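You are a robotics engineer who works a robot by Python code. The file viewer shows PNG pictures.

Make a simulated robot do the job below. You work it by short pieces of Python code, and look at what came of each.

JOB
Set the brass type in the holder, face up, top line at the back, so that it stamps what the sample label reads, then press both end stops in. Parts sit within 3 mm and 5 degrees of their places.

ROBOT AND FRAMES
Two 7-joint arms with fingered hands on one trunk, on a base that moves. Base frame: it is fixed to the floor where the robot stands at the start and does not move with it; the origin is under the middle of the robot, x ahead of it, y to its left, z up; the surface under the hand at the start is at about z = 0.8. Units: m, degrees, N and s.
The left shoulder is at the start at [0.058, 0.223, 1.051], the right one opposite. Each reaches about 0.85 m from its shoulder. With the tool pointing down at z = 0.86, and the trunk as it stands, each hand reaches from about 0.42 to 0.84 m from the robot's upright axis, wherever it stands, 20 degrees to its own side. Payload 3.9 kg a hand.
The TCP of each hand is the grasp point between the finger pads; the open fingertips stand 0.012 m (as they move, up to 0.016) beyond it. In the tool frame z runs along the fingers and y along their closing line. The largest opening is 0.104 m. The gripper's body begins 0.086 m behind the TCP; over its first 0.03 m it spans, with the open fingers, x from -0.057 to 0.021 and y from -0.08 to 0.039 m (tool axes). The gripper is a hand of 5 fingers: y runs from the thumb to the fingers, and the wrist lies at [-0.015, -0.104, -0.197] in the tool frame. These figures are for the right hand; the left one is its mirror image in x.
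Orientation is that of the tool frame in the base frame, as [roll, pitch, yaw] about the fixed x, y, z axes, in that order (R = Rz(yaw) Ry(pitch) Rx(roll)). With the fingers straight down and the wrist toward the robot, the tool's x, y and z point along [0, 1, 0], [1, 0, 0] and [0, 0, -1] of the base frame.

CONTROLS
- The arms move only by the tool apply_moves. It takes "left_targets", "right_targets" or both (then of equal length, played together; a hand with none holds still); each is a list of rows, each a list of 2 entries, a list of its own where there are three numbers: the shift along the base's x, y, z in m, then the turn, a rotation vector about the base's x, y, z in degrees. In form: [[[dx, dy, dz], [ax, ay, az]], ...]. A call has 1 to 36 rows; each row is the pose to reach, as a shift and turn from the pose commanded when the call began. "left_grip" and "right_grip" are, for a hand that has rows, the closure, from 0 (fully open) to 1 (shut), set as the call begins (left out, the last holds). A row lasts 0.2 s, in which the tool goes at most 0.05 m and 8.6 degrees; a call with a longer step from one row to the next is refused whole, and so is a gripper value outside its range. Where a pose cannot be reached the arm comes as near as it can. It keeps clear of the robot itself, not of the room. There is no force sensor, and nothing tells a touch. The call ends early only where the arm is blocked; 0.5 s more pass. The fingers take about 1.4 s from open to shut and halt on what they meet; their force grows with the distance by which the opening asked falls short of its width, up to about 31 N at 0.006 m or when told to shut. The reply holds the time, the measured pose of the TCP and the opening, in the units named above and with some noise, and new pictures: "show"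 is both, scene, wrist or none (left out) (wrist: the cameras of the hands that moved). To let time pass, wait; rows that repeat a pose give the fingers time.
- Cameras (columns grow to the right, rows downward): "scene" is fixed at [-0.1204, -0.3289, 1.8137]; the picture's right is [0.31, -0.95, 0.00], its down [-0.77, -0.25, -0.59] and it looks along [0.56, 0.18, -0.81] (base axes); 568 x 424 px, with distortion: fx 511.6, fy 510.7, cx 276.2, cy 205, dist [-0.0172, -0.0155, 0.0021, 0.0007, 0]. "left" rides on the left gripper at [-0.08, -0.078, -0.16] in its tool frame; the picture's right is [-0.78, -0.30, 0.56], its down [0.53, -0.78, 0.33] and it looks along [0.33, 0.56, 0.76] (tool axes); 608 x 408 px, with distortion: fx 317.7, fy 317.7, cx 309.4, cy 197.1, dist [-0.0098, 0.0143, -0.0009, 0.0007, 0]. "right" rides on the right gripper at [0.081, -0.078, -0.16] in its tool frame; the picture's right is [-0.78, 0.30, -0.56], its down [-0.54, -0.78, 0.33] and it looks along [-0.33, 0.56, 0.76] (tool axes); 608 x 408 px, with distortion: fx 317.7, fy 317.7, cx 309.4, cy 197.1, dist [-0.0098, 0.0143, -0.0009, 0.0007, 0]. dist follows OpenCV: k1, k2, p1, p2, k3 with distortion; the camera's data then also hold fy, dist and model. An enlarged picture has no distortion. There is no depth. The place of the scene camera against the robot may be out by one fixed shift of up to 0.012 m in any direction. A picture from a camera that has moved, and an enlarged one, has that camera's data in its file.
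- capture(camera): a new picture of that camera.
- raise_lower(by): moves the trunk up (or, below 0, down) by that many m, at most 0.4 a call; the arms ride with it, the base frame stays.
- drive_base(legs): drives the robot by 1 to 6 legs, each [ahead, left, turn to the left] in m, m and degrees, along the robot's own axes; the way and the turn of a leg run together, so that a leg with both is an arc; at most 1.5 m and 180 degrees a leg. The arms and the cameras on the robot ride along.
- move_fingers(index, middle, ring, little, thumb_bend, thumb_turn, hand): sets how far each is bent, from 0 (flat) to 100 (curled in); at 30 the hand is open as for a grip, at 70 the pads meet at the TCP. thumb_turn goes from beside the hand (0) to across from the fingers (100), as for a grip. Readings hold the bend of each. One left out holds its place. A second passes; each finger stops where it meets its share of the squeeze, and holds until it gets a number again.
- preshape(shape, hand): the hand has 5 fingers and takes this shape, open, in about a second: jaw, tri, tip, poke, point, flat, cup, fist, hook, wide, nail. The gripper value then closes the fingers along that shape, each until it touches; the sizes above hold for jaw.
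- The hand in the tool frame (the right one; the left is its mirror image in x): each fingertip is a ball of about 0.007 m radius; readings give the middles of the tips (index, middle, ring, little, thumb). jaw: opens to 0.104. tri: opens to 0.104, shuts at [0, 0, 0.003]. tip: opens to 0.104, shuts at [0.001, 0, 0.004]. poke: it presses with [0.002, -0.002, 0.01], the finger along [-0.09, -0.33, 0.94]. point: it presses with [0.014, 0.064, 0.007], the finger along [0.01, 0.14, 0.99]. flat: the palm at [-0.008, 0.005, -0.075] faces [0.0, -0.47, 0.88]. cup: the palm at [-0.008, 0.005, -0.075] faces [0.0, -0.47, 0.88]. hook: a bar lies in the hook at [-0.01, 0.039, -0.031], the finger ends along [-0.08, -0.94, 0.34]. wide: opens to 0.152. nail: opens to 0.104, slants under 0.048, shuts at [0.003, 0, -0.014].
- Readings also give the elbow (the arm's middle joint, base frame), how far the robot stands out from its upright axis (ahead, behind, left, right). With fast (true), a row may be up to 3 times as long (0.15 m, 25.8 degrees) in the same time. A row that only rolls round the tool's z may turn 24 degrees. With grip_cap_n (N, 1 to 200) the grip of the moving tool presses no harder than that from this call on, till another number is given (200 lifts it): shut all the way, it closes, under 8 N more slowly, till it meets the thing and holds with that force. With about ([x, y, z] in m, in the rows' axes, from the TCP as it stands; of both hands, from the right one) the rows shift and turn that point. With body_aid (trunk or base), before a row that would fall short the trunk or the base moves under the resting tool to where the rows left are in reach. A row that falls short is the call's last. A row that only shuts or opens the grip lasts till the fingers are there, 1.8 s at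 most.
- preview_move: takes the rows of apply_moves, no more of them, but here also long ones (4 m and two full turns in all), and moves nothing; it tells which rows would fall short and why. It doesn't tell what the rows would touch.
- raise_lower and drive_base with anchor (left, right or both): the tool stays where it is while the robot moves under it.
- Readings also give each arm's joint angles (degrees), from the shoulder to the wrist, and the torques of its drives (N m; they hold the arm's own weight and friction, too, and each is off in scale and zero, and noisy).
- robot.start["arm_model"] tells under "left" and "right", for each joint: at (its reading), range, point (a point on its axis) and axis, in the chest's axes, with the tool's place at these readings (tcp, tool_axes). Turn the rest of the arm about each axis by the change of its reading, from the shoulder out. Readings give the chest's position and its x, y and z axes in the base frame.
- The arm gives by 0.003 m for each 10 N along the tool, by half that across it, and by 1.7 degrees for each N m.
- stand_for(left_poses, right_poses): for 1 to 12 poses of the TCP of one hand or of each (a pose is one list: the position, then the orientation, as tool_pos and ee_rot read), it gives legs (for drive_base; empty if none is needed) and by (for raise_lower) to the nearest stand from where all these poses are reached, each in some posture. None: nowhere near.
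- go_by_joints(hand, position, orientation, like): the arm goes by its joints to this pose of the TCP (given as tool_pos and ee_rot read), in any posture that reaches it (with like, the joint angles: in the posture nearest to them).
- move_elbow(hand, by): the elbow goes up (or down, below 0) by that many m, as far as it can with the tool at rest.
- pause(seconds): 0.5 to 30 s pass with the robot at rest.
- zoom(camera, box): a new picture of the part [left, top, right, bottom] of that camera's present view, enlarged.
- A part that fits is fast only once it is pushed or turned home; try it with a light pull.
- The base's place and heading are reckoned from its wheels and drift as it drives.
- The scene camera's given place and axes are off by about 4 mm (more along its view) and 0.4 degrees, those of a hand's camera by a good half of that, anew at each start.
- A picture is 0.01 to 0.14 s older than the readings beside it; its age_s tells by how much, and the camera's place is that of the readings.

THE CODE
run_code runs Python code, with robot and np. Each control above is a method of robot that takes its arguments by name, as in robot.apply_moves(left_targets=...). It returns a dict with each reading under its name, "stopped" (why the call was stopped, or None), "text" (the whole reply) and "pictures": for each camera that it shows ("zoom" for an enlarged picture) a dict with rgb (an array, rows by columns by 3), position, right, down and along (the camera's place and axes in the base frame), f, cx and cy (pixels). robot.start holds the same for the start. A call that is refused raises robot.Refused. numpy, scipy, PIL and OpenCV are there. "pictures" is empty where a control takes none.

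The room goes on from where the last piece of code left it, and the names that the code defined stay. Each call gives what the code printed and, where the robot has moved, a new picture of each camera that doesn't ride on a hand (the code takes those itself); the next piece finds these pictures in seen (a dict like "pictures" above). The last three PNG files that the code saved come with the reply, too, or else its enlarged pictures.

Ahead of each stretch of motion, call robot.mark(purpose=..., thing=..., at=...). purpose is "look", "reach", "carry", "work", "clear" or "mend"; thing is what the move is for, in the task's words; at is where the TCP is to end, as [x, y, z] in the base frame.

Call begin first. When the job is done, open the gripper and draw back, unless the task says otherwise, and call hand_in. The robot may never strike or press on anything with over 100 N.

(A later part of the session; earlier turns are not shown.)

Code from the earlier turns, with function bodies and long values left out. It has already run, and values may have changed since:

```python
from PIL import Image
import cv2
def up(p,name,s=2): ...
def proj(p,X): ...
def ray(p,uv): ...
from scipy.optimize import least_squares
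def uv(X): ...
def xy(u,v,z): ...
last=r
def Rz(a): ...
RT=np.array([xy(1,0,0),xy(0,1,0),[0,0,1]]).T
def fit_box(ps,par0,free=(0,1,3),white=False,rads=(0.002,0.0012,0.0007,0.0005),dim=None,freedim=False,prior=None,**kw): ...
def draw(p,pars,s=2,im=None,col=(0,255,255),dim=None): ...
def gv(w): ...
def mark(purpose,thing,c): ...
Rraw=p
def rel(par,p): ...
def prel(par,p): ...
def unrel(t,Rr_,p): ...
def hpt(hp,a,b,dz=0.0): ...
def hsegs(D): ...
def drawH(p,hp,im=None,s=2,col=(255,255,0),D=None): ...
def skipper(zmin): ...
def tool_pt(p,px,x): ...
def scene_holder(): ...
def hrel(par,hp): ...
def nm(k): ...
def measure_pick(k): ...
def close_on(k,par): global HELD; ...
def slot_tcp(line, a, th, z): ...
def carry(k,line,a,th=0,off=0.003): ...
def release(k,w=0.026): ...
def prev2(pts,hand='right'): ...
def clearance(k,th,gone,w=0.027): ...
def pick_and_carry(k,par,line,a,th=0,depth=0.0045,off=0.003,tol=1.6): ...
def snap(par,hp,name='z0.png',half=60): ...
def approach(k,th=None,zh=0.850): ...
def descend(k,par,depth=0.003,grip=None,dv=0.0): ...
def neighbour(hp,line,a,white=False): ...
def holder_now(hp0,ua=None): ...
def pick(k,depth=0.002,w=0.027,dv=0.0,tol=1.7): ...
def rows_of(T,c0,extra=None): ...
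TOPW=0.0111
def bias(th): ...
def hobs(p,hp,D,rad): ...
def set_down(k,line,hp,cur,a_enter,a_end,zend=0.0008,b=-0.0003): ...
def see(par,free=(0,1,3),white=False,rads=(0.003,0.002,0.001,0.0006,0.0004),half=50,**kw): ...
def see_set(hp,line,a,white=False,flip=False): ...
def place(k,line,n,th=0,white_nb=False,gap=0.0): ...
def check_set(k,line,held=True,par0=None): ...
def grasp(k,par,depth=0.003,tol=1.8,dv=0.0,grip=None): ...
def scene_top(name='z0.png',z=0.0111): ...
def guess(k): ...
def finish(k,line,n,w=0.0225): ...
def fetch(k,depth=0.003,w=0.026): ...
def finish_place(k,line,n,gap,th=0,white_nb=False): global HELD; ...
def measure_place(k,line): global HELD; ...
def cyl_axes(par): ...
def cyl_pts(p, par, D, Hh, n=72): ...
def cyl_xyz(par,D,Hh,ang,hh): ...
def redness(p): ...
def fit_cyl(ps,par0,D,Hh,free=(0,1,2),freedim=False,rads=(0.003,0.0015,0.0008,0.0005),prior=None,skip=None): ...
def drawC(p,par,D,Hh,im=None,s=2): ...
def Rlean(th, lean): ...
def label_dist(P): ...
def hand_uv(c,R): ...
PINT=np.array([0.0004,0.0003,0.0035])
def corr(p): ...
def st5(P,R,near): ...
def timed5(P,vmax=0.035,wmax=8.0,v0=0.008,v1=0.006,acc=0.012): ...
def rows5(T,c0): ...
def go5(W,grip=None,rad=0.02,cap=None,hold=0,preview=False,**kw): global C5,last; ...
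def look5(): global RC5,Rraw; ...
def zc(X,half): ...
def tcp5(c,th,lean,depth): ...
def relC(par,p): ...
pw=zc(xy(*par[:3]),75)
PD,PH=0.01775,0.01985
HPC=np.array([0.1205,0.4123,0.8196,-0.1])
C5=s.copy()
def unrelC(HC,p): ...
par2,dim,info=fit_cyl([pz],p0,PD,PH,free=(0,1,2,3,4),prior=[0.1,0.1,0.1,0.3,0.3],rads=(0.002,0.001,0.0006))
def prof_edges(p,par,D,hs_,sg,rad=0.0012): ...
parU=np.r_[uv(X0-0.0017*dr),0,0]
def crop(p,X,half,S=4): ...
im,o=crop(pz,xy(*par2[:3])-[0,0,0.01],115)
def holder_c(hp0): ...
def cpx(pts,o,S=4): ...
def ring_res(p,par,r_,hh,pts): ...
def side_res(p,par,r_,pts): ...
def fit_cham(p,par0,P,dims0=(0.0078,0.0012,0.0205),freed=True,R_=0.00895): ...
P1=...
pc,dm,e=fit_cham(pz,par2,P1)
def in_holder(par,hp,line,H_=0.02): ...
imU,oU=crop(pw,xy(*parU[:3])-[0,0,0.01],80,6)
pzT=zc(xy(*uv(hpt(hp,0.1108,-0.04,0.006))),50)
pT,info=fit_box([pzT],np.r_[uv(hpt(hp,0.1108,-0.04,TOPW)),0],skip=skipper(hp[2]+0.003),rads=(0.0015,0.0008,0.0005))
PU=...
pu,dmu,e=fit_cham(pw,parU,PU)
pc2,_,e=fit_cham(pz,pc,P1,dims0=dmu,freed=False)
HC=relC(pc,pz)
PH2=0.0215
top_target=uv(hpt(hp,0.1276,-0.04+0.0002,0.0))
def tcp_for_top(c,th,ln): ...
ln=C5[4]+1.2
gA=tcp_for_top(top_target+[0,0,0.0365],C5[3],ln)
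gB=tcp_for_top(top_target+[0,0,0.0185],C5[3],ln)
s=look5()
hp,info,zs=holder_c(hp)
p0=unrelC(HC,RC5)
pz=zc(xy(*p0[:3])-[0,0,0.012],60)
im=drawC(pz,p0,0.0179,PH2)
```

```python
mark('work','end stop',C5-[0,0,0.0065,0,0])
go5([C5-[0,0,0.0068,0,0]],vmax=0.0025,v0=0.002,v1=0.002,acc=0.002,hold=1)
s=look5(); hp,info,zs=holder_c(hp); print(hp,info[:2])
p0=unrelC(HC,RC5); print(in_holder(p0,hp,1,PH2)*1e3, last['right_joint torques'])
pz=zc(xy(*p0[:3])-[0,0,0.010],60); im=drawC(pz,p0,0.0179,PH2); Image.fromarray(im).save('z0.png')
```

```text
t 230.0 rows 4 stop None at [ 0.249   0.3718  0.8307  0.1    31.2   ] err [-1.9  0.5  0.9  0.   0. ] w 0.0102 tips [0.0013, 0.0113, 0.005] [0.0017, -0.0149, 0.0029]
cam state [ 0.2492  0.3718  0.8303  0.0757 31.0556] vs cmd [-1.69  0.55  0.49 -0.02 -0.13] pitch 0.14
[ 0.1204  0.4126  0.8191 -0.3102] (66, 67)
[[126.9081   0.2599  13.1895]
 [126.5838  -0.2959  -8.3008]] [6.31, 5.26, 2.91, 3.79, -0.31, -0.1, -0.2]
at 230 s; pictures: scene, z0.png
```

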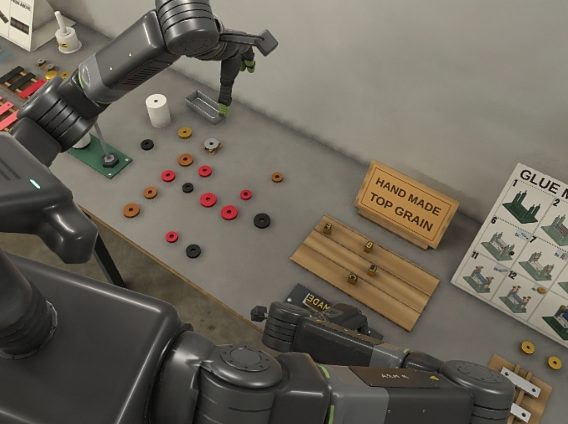

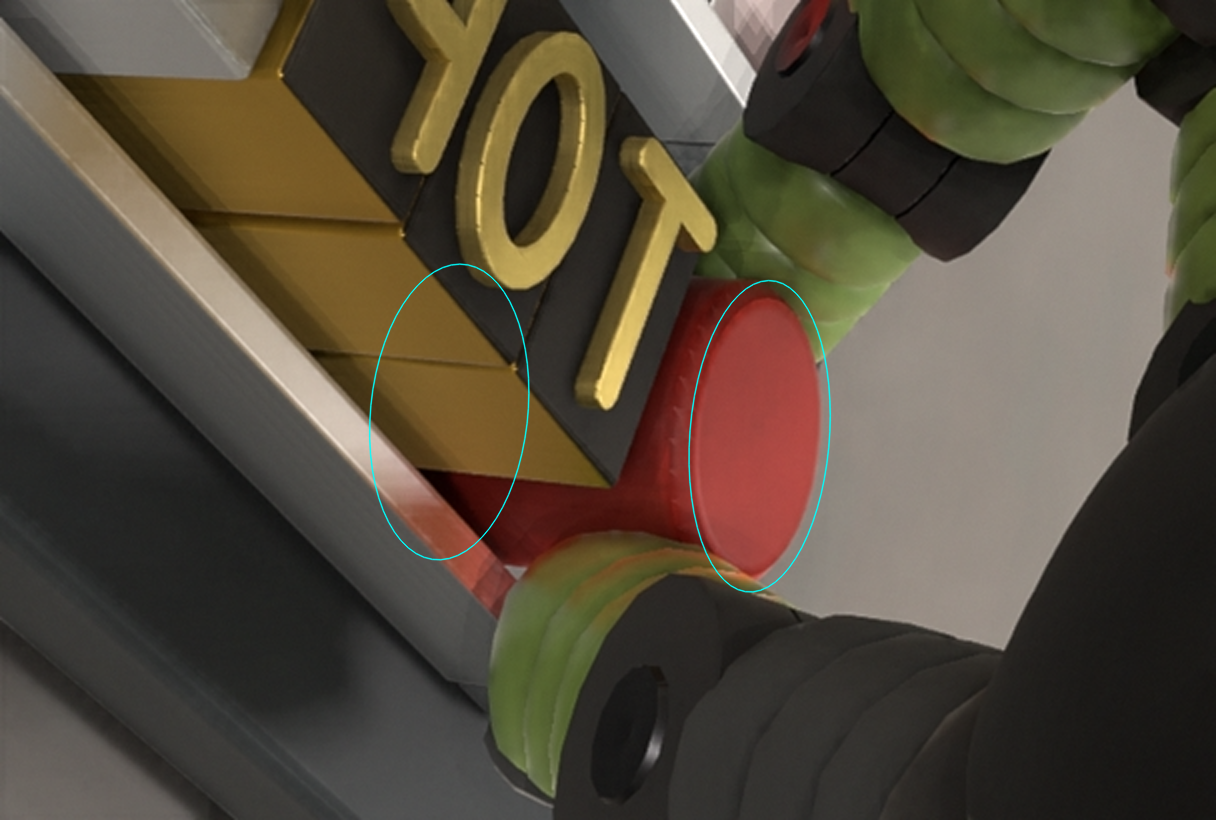

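```python
def peg_vs_T(pz):
    return None
pzA=pz; hpA=hp.copy(); C5A=C5.copy()
mark('work','end stop',C5-[0,0,0.001,0,0])
go5([C5-[0,0,0.0055,0,0]],grip=1.0,cap=20,vmax=0.0015,v0=0.001,v1=0.001,acc=0.001,hold=2)
s=look5(); hp,info,zs=holder_c(hp); print(hp,info[:2])
p0=unrelC(HC,RC5); print(in_holder(p0,hp,1,PH2)*1e3, last['right_joint torques'])
pz=zc(xy(*p0[:3])-[0,0,0.010],60); im=drawC(pz,p0,0.0179,PH2); Image.fromarray(im).save('z0.png')
```

```text
t 231.5 rows 7 stop None at [ 0.2482  0.371   0.8281 -0.0928 31.2011] err [-2.7 -0.3  3.8 -0.2  0. ] w 0.0093 tips [0.0005, 0.0117, 0.0037] [-0.0003, -0.0131, 0.0034]
cam state [ 0.249   0.3727  0.8284 -0.0938 31.1833] vs cmd [-1.86  1.43  4.13 -0.19 -0.  ] pitch 0.36
[ 0.1199  0.4134  0.819  -0.32  ] (72, 72)
[[127.2739   0.4405  11.5134]
 [126.9955  -0.0312  -9.9796]] [4.21, 3.68, 1.29, 2.03, 0.29, 1.64, 0.06]
at 232 s; pictures: scene, z0.png
```

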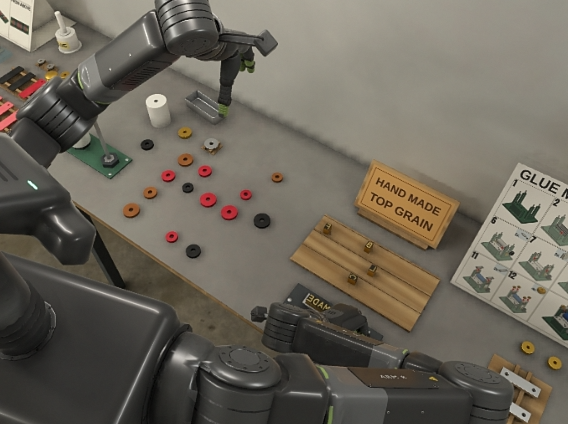

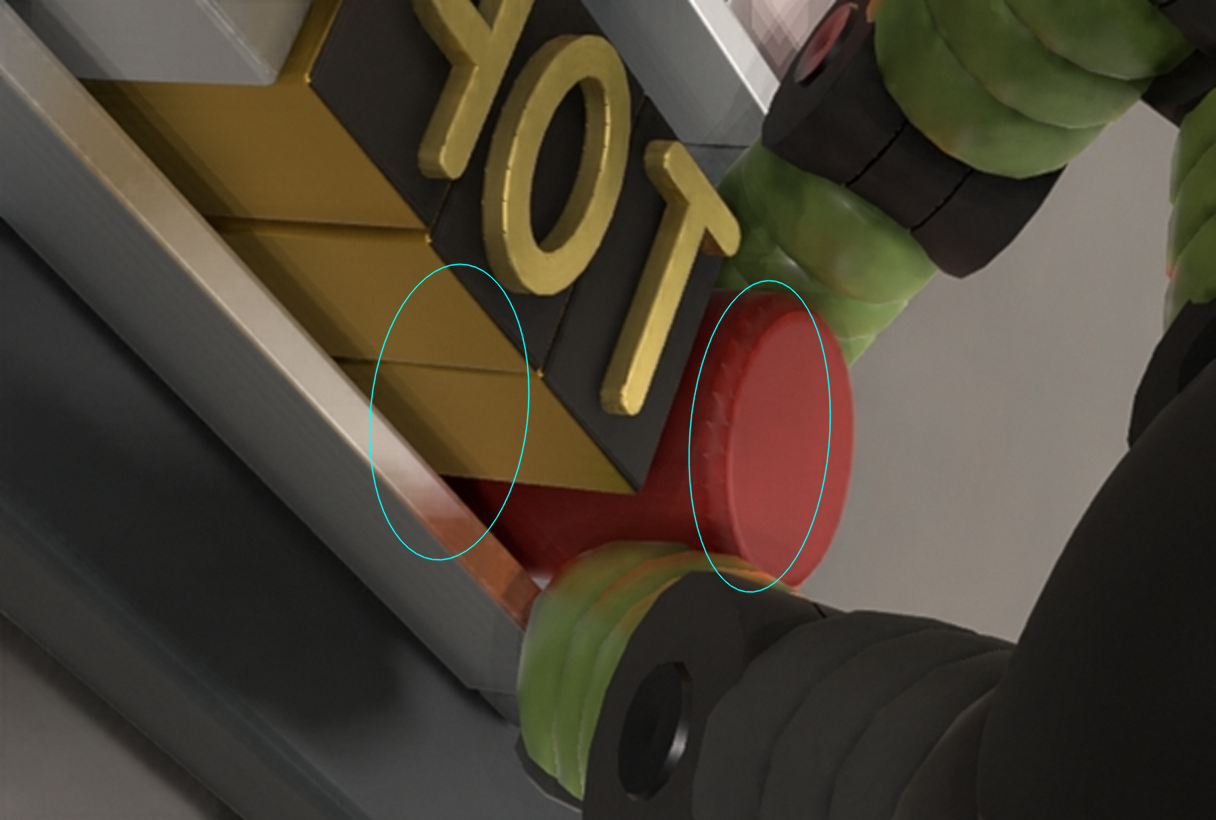

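```python
mark('work','end stop',C5A+[0,0,0.005,0,0])
go5([C5A+[0,0,0.0055,0,0]],grip=1.0,cap=8,vmax=0.003,v0=0.002,v1=0.001,acc=0.001,hold=1)
s=look5(); hp,info,zs=holder_c(hp); print(hp,info[:2])
p0=unrelC(HC,RC5); print(in_holder(p0,hp,1,PH2)*1e3, last['right_joint torques'])
pz=zc(xy(*p0[:3])-[0,0,0.010],60); im=drawC(pz,p0,0.0179,PH2); Image.fromarray(im).save('z0.png')
```

```text
t 233.3 rows 6 stop None at [ 0.2495  0.3719  0.834   0.     31.1   ] err [-1.4  0.7 -1.3 -0.1 -0.1] w 0.0093 tips [0.001, 0.0121, 0.0051] [0.0015, -0.0147, 0.0028]
cam state [ 0.2497  0.3727  0.835   0.1532 31.0138] vs cmd [-1.16  1.49 -0.23  0.06 -0.17] pitch 0.13
[ 0.1207  0.4133  0.8198 -0.1963] (91, 101)
[[127.1035   0.322   17.2989]
 [126.7632  -0.2359  -4.1912]] [7.12, 5.32, 3.65, 3.67, -0.61, -0.43, -0.21]
at 233 s; pictures: scene, z0.png
```

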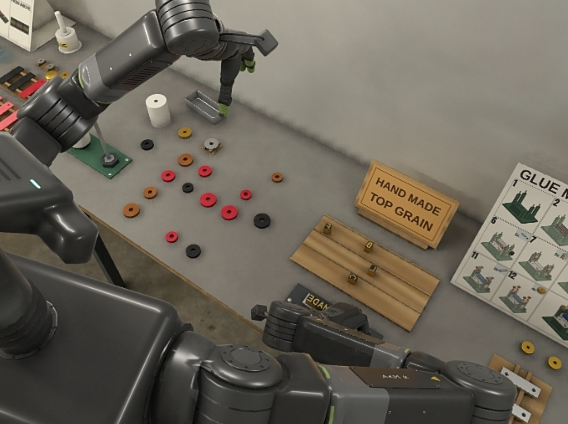

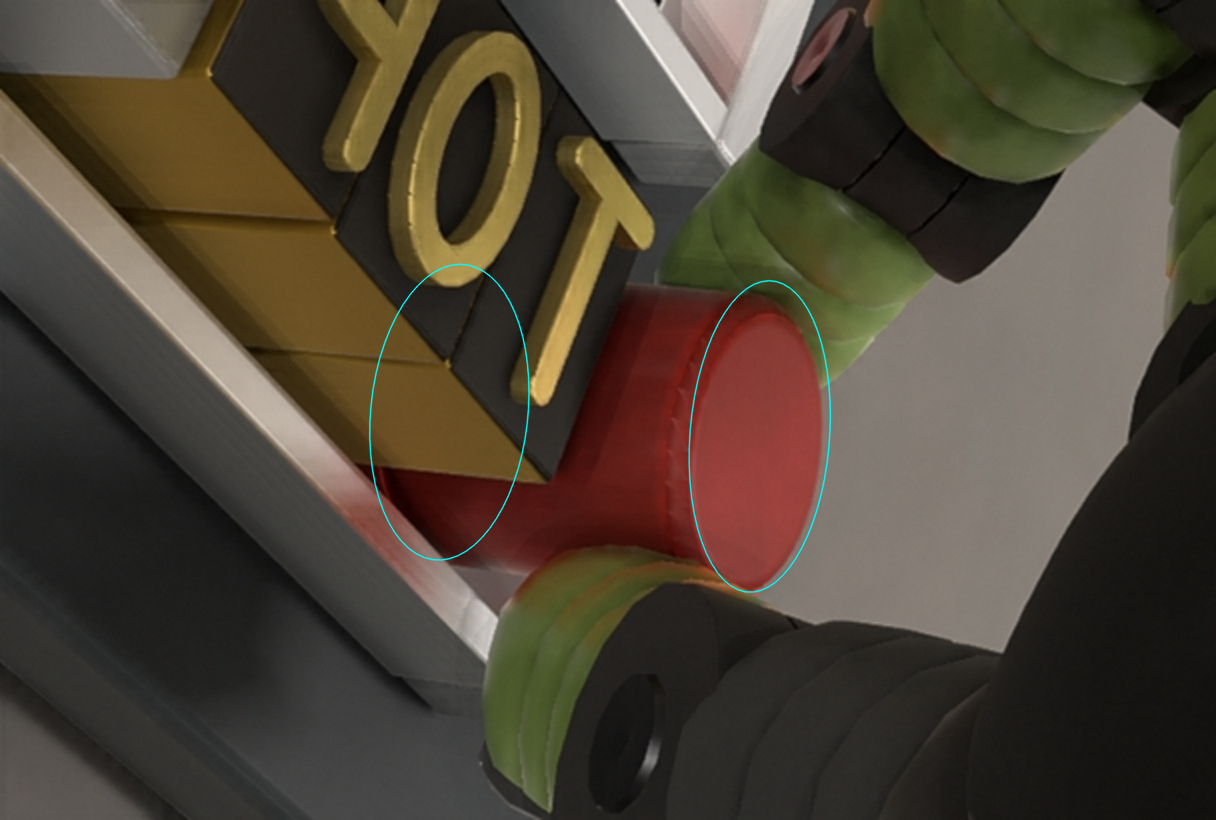

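```python
import inspect
s=look5()
up(Rraw,'z0.png')
pz=zc(xy(0.248,0.372,0.825),60); up(pz,'z1.png')
Sraw=robot.capture(camera='scene')['pictures']['scene']; up(Sraw,'z2.png')
print(PINT,HC)
```

```text
cam state [ 0.2497  0.3727  0.835   0.1532 31.0138] vs cmd [-1.16  1.49 -0.23  0.06 -0.17] pitch 0.13
[0.0004 0.0003 0.0035] (array([ 0.0007,  0.0004, -0.0029]), array([-0.5287,  0.0282, -0.8484]))
at 233 s; pictures: z0.png, z1.png, z2.png
```

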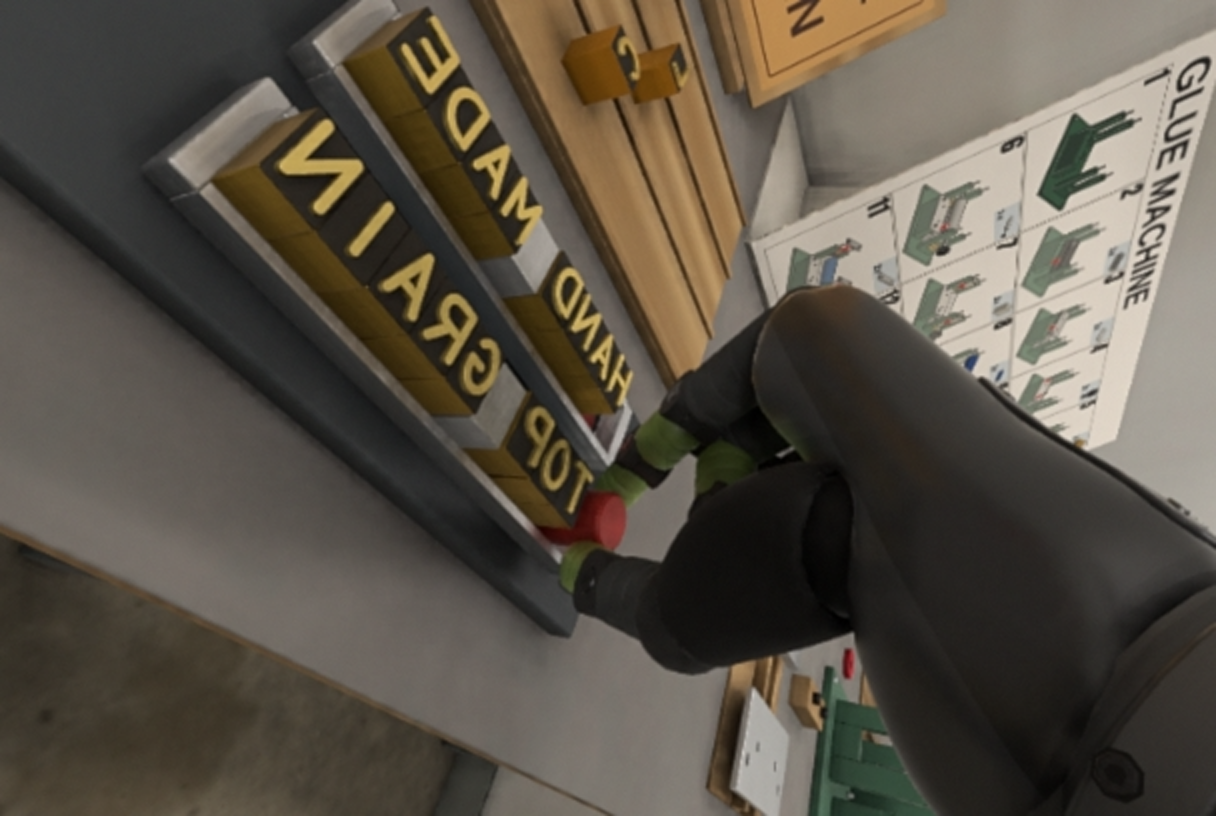

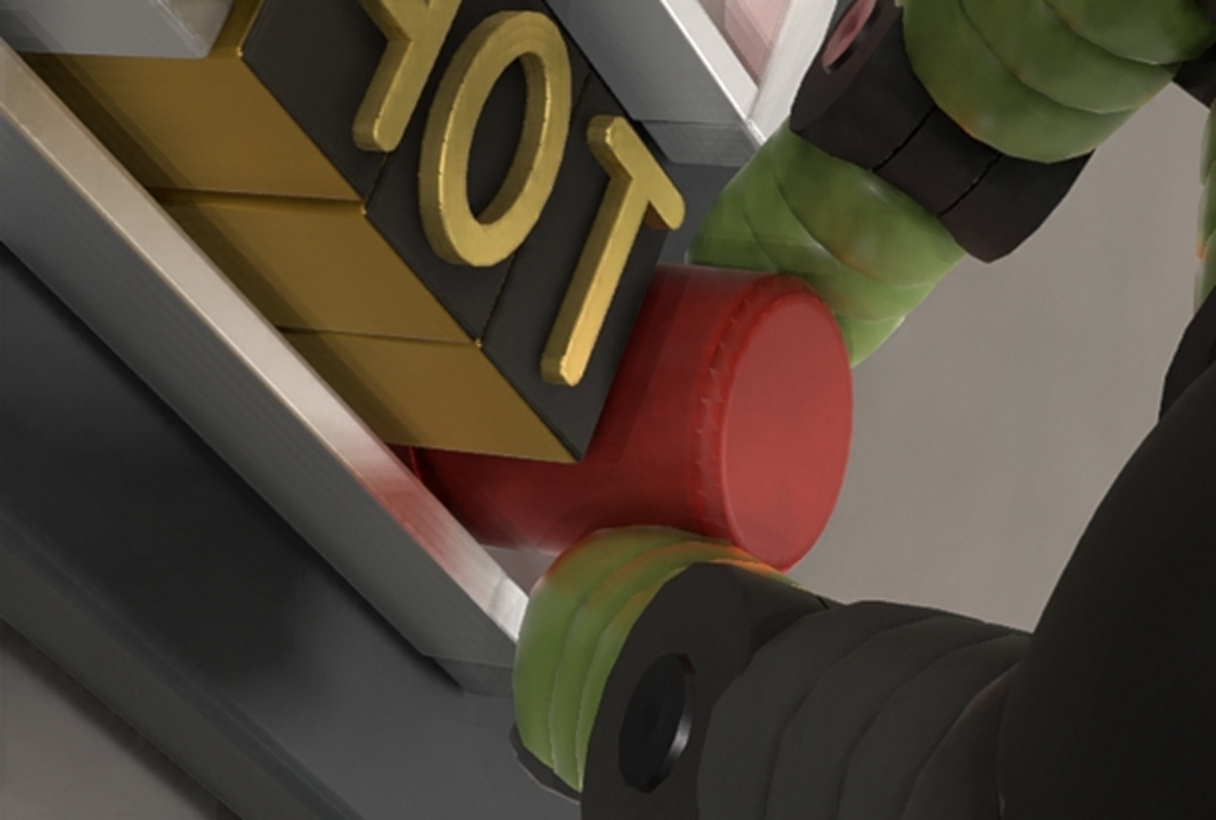

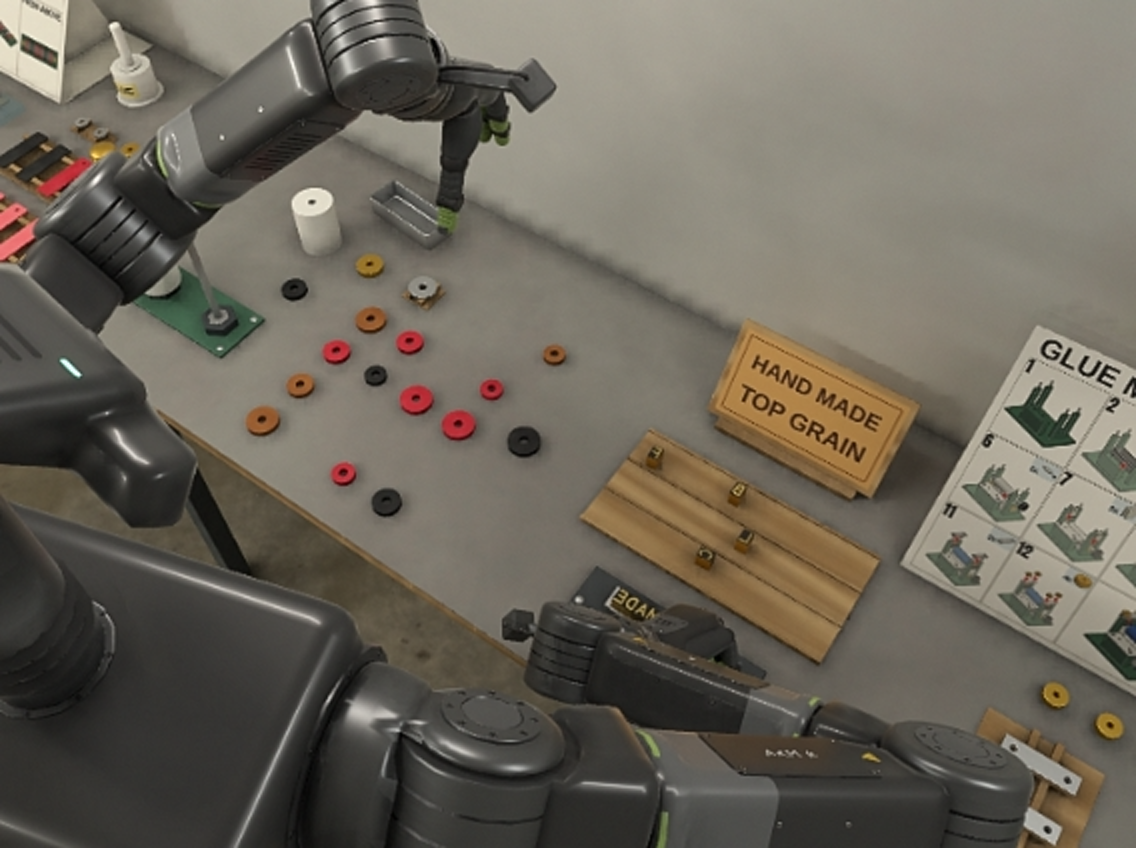

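```python
PG1=uv(hpt(HPC,0.1275,-0.040,0.0132)); print('peg top',PG1)
mark('carry','end stop (front line)',C5A)
go5([C5A+[0,0,-0.0005,0,0]],vmax=0.004,v0=0.004,v1=0.003)
HOV=np.array([PG1[0]+0.002,PG1[1]+0.002,PG1[2]+0.032,0,0])
mark('clear','end stop (front line)',HOV)
go5([C5+[0,0,0.0003,0,0]],grip=gv(0.026),hold=1)
s=look5(); pz=zc(xy(0.248,0.372,0.825),60); up(pz,'z1.png')
```

```text
peg top [0.2479 0.3721 0.8328]
t 234.0 rows 2 stop None at [ 0.2491  0.3715  0.8302 -0.0483 31.1001] err [-1.8  0.2  0.9 -0.1 -0.1] w 0.0085 tips [0.001, 0.0121, 0.0051] [0.0011, -0.0149, 0.0025]
t 235.7 rows 2 stop None at [ 0.2487  0.3719  0.8277  0.     31.1   ] err [-2.2  0.6 -1.9 -0.1 -0.1] w 0.0263 tips [0.0003, 0.0203, 0.0035] [-0.0001, -0.0203, 0.0033]
cam state [ 0.2493  0.3727  0.8292  0.1239 31.124 ] vs cmd [-1.6   1.4  -0.34  0.03 -0.06] pitch 0.06
at 236 s; pictures: scene, z1.png
```

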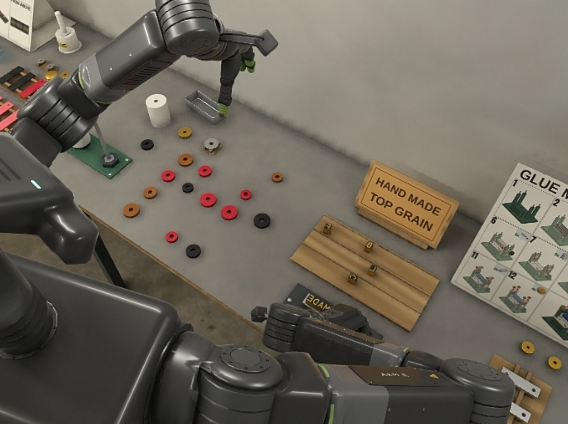

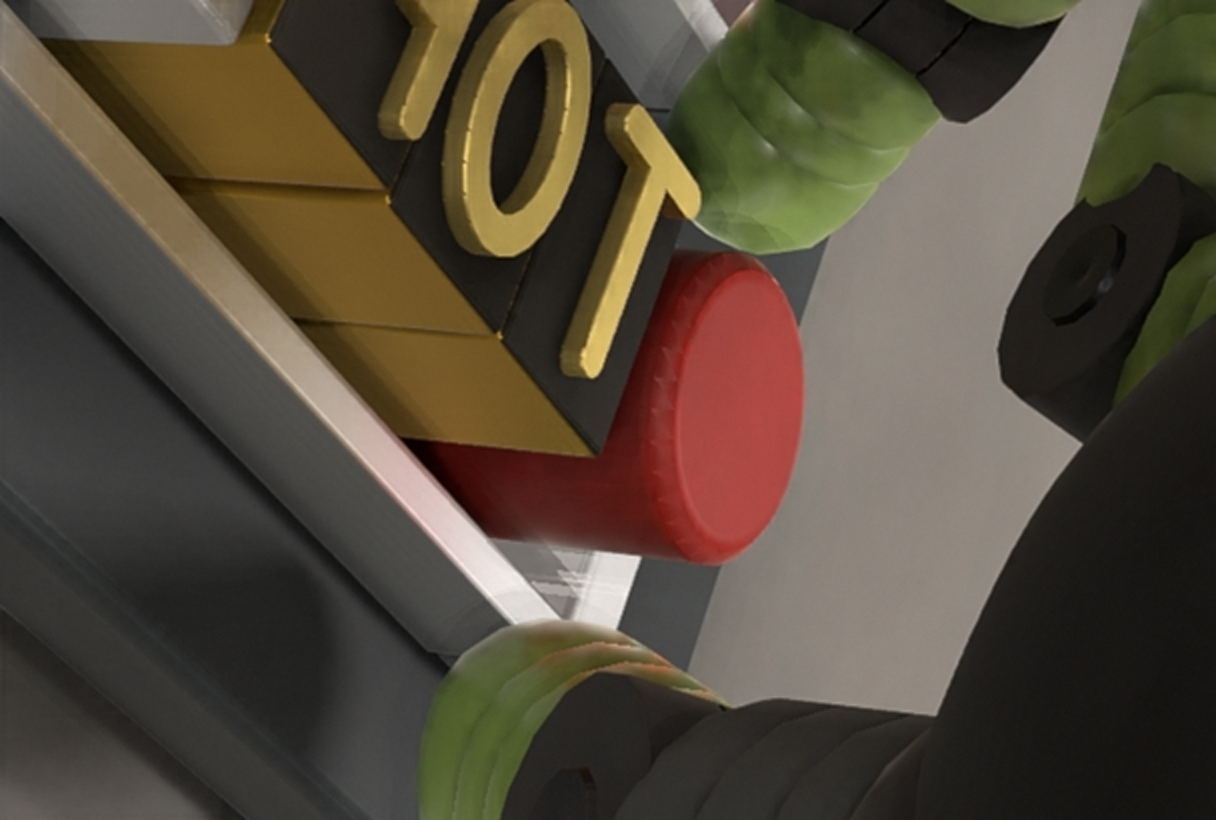

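```python
pz_before=pz
mark('reach','end stop (front line)',HOV)
go5([C5+[0,0,0.022,0,0],HOV],rad=0.01,vmax=0.03)
r=robot.preshape(shape='poke',hand='right'); last=r
print(r['right_fingertips'],r['right_bend'],r['right_tool_pos'],r['right_ee_rot'])
s=look5(); up(Rraw,'z0.png')
pz=zc(xy(0.248,0.372,0.835),70); up(pz,'z1.png')
```

```text
t 237.6 rows 7 stop None at [ 0.2482  0.3731  0.8644 -0.099  -0.2   ] err [-1.7 -1.  -0.4 -0.1 -0.2] w 0.0259 tips [0.0003, 0.0203, 0.0035] [-0.0001, -0.0203, 0.0033]
[[0.002, 0.0061, 0.0048], [-0.0092, -0.0039, -0.0403], [-0.0253, -0.0079, -0.0501], [-0.0385, -0.0088, -0.057], [0.0109, 0.0019, -0.039]] [67.0, 90.0, 92.0, 93.0, 100.0, 95.0] [0.2826, -0.3488, 0.8647] [-179.7, -0.1, 72.5]
cam state [0.2488 0.3738 0.8642 0.0296 0.0723] vs cmd [-1.12 -0.31 -0.6   0.03  0.07] pitch -0.3
at 239 s; pictures: scene, z0.png, z1.png
```

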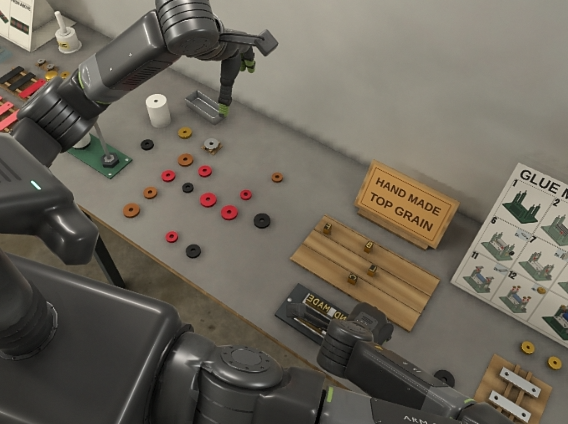

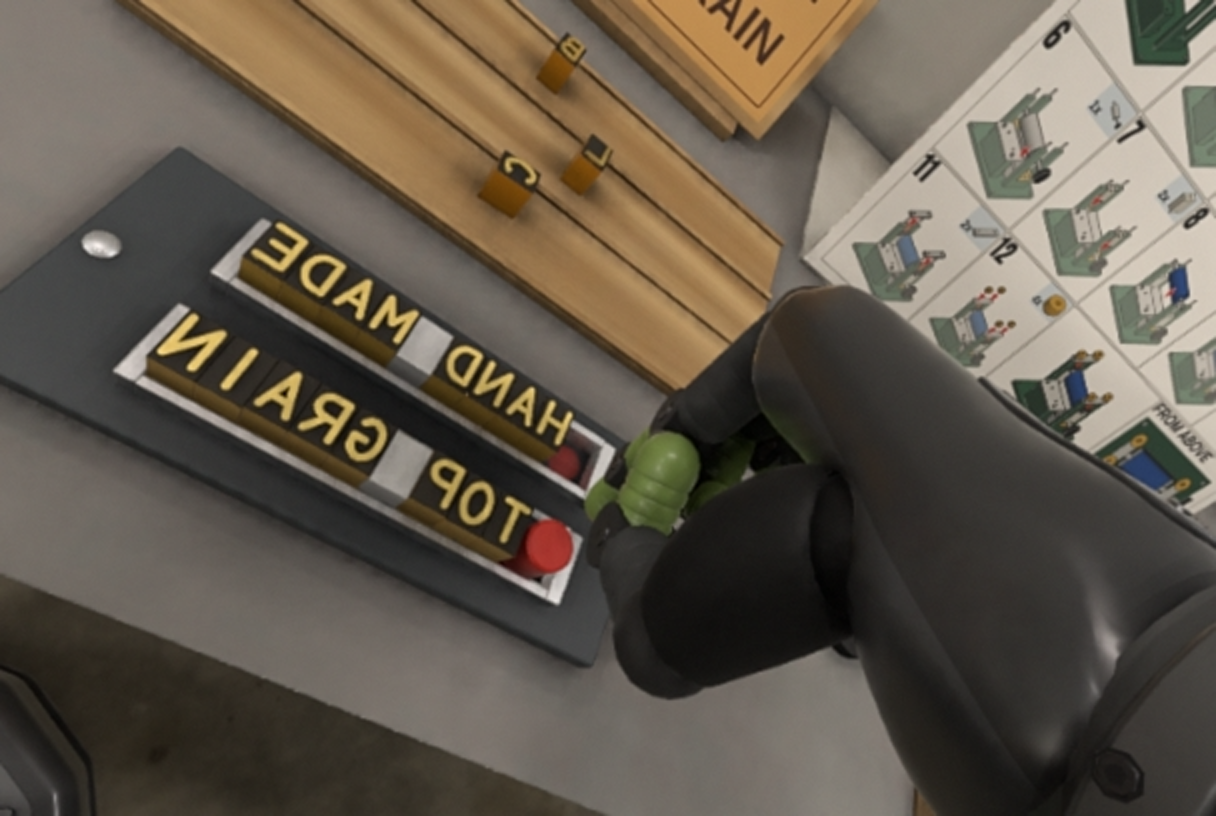

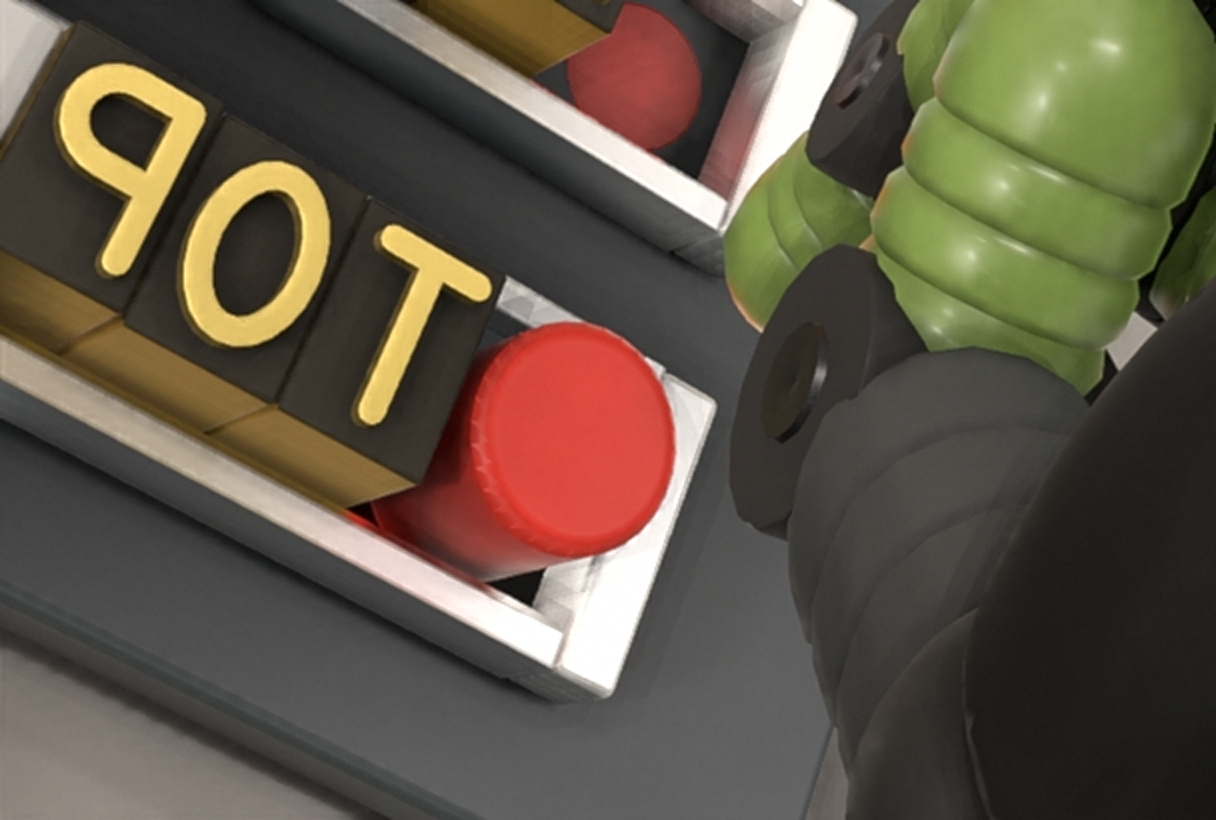

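```python
for i in range(3):
    r=robot.capture(camera='right'); print(r.get('right_fingertips',[None])[0],r.get('right_bend'))
s=look5()
hp,info,zs=holder_c(HPC); print(hp,info)
pz=zc(xy(0.248,0.378,0.838),70)
par,dim,q=fit_cyl([pz],np.r_[PG1,0,0],PD,PH,free=(0,1,2)); print(par,q, in_holder(par,hp,1)*1e3)
im=drawC(pz,par,PD,PH)
for c3,col in (([0.002,0.0061,0.0048],(255,255,0)),([0.002,-0.002,0.003],(255,0,255))):
    X=RC5['tcp']+RC5['R']@np.array(c3); c=(proj(pz,X)+.5)*2-.5; rad=0.007*pz['f']/((X-pz['position'])@pz['along'])*2
    cv2.circle(im,(int(c[0]),int(c[1])),int(rad),col,1,cv2.LINE_AA)
Image.fromarray(im).save('z1.png'); HPa=hp.copy(); PARa=par.copy(); pz_hov1=pz
```

```text
None None
None None
None None
cam state [0.2488 0.3738 0.8642 0.0296 0.0723] vs cmd [-1.12 -0.31 -0.6   0.03  0.07] pitch -0.3
[0.1203 0.4106 0.8194 0.0736] (168, 176, [10, 0, 28, 0, 0, 24, 0, 9, 34, 0, 13, 0, 0, 25, 0, 25])
[0.2481 0.3716 0.8289 0.     0.    ] (42, 45) [[127.7405   0.9185   9.5332]
 [127.7405   0.9185 -10.4668]]
at 239 s; pictures: z1.png
```

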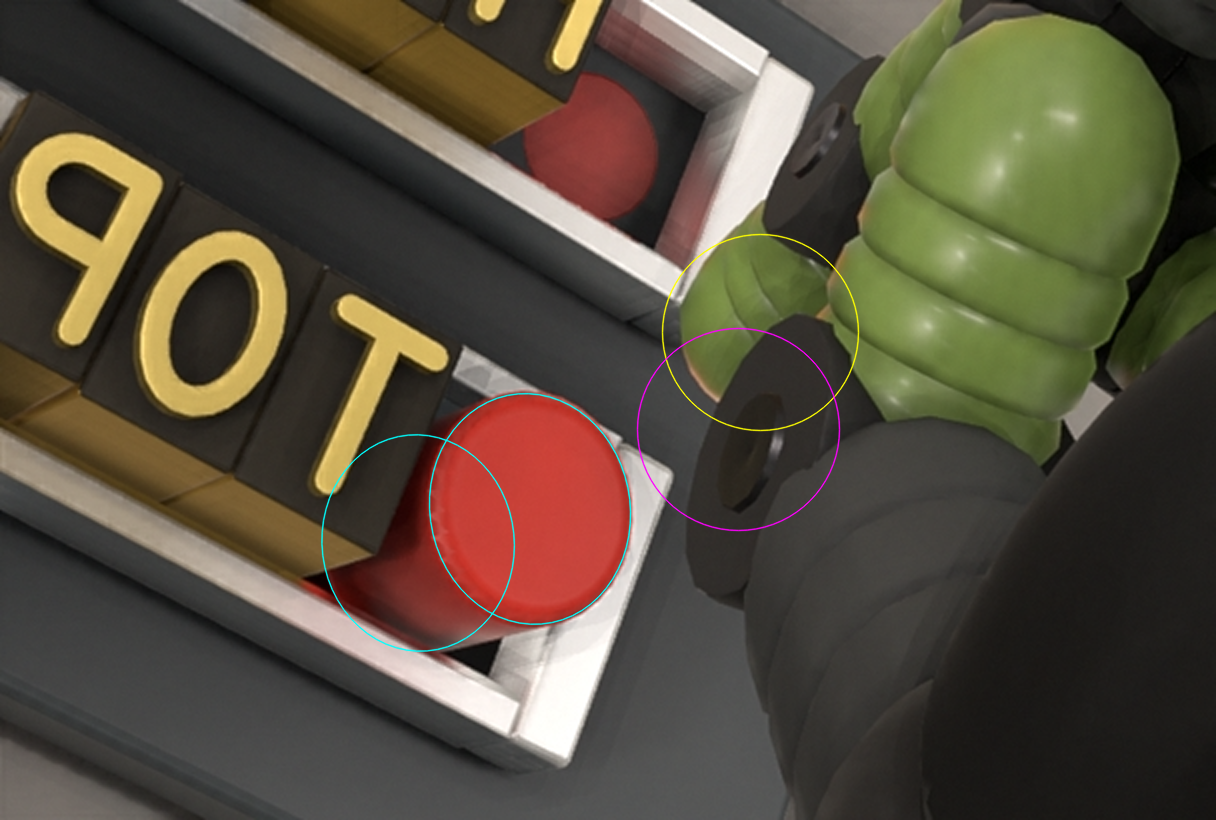

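```python
T0=np.array(last['right_joint torques'])
cen=uv(hpt(hp,0.1275,-0.040,0.0125)); tipnow=uv(RC5['tcp']+RC5['R']@np.array([0.002,0.005,0.0115]))
d=cen+[0,0.001,0]-tipnow; print(d*1e3)
CT=C5+np.r_[d,0,0]; print(CT)
mark('work','end stop (front line)',CT)
go5([CT+[0,0,0.008,0,0],CT+[0,0,0.002,0,0]],rad=0.004,vmax=0.012,v0=0.008,v1=0.004)
s=look5(); pzA=zc(xy(0.248,0.372,0.830),60); up(pzA,'z0.png')
r=go5([CT+[0,0,-0.009,0,0]],vmax=0.003,v0=0.004,v1=0.003,hold=1)
print(r['right_bend'],np.array(r['right_joint torques'])-T0)
s=look5(); pzB=zc(xy(0.248,0.372,0.830),60); up(pzB,'z1.png')
```

```text
[  1.0469  -6.9931 -20.8123]
[0.251  0.3671 0.844  0.     0.    ]
t 240.3 rows 3 stop None at [ 0.2499  0.3654  0.845  -0.0995 -0.1   ] err [-1.1 -1.6 -1.  -0.1 -0.1] w 0.0 tips [0.0013, -0.0012, 0.0032] [0.0057, -0.0028, -0.0409]
cam state [ 0.2492  0.3669  0.8455  0.0221 -0.0554] vs cmd [-1.75 -0.17 -0.45  0.02 -0.06] pitch -0.21
t 241.7 rows 5 stop None at [ 0.2506  0.366   0.8413  0.     -0.    ] err [-0.4 -1.1  6.3  0.  -0. ] w 0.0 tips [0.0033, -0.0027, 0.0024] [0.0057, -0.0028, -0.0409]
[72.0, 93.0, 95.0, 96.0, 100.0, 100.0] [-3.93 -3.11 -4.41 -1.2   1.55  1.21 -0.07]
cam state [ 0.2512  0.3696  0.8423 -0.1042  0.0668] vs cmd [ 0.2   2.5   7.29 -0.1   0.07] pitch 0.43
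at 242 s; pictures: scene, z0.png, z1.png
```

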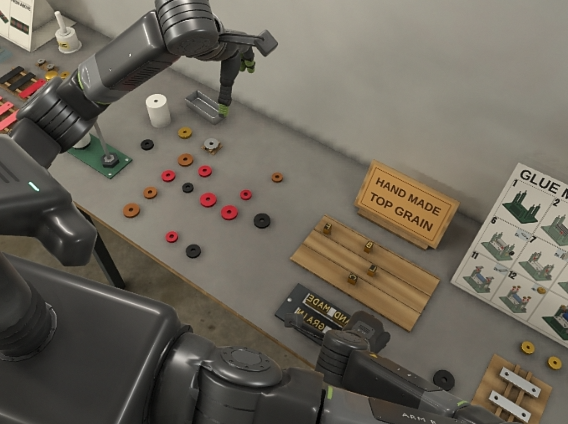

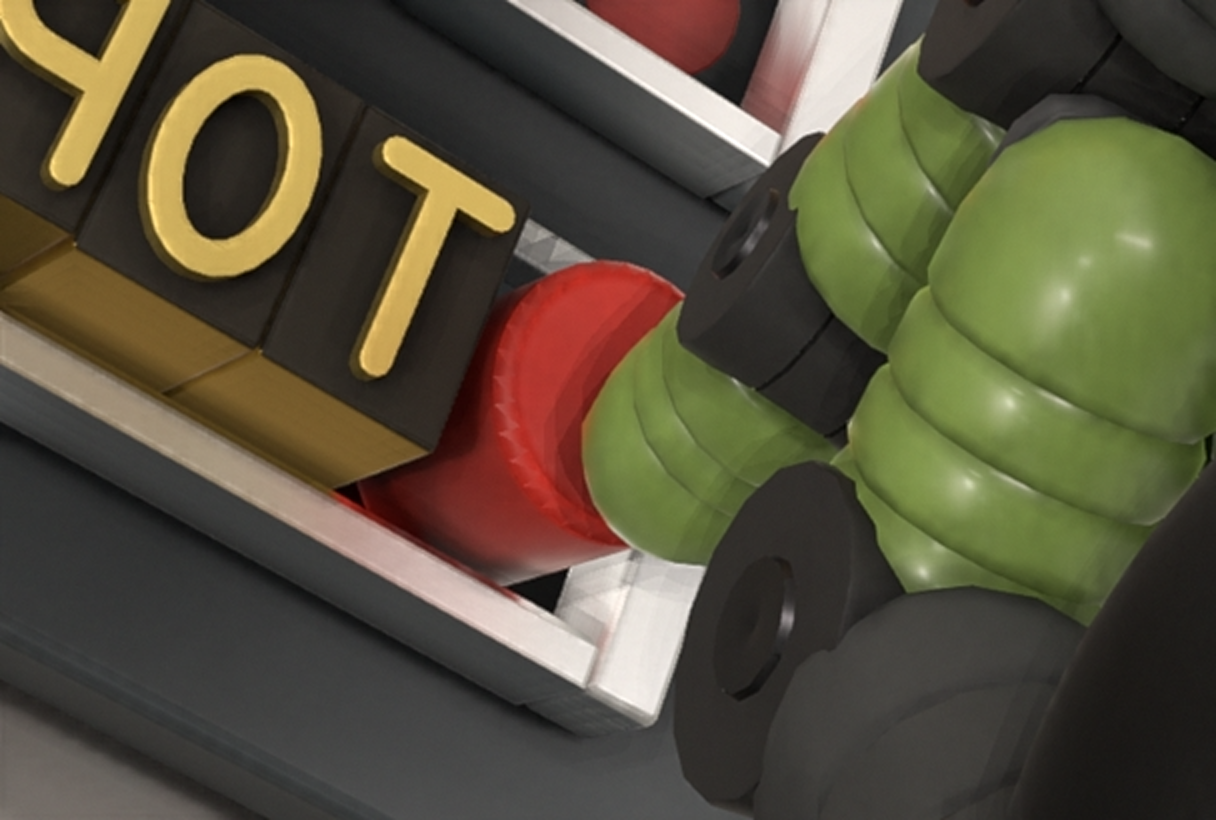

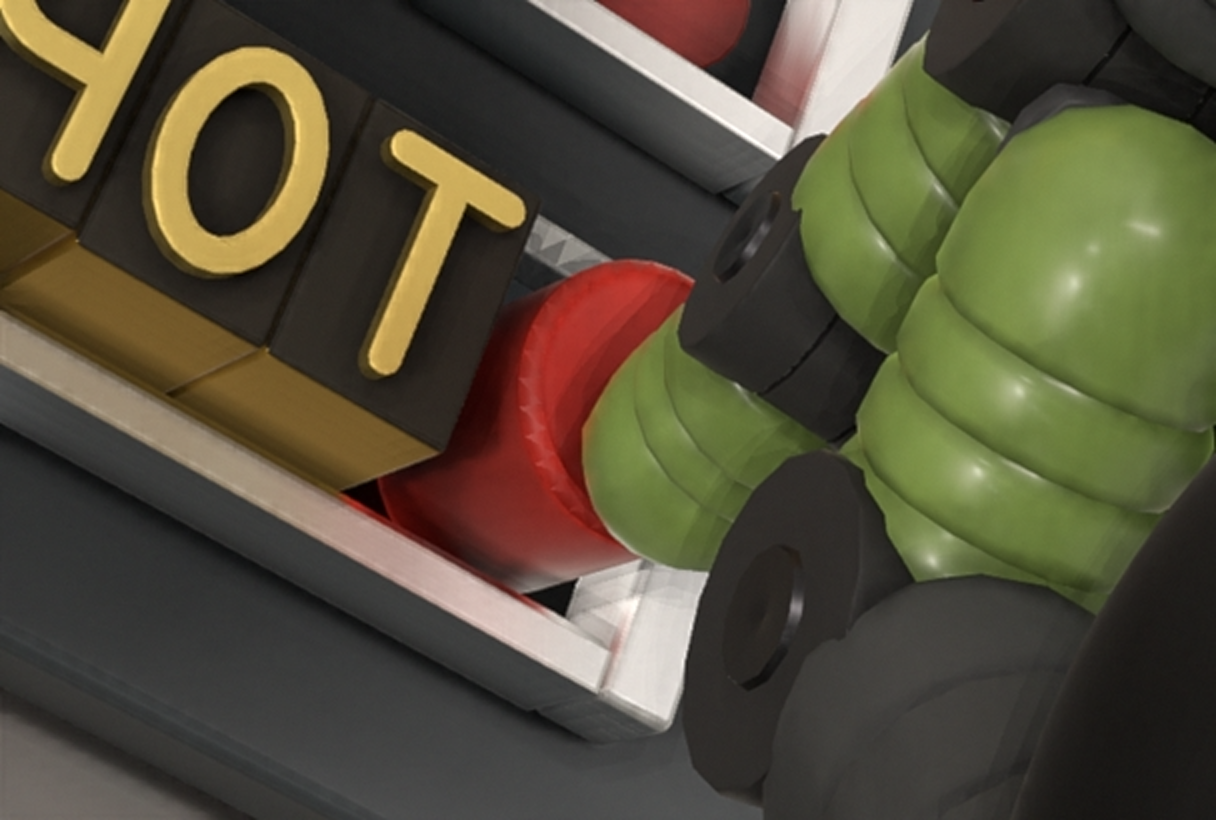

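```python
r=go5([C5+[-0.0005,0.001,-0.0045,0,0]],vmax=0.003,v0=0.004,v1=0.003,hold=1)
print(r['right_bend'],np.array(r['right_joint torques'])-T0)
s=look5(); pzC=zc(xy(0.248,0.372,0.830),60); up(pzC,'z1.png')
```

```text
t 242.8 rows 3 stop None at [ 0.2513  0.3715  0.8411 -0.1979  0.2   ] err [ 0.8  3.5 10.6 -0.2  0.2] w 0.0 tips [0.0032, -0.0038, 0.001] [0.0057, -0.0028, -0.0409]
[72.0, 93.0, 95.0, 96.0, 100.0, 100.0] [-6.14 -5.56 -6.87 -1.26  2.44  2.24 -0.09]
cam state [ 0.2514  0.3727  0.8422 -0.1175  0.081 ] vs cmd [ 0.9   4.6  11.69 -0.12  0.08] pitch 0.63
at 243 s; pictures: scene, z1.png
```

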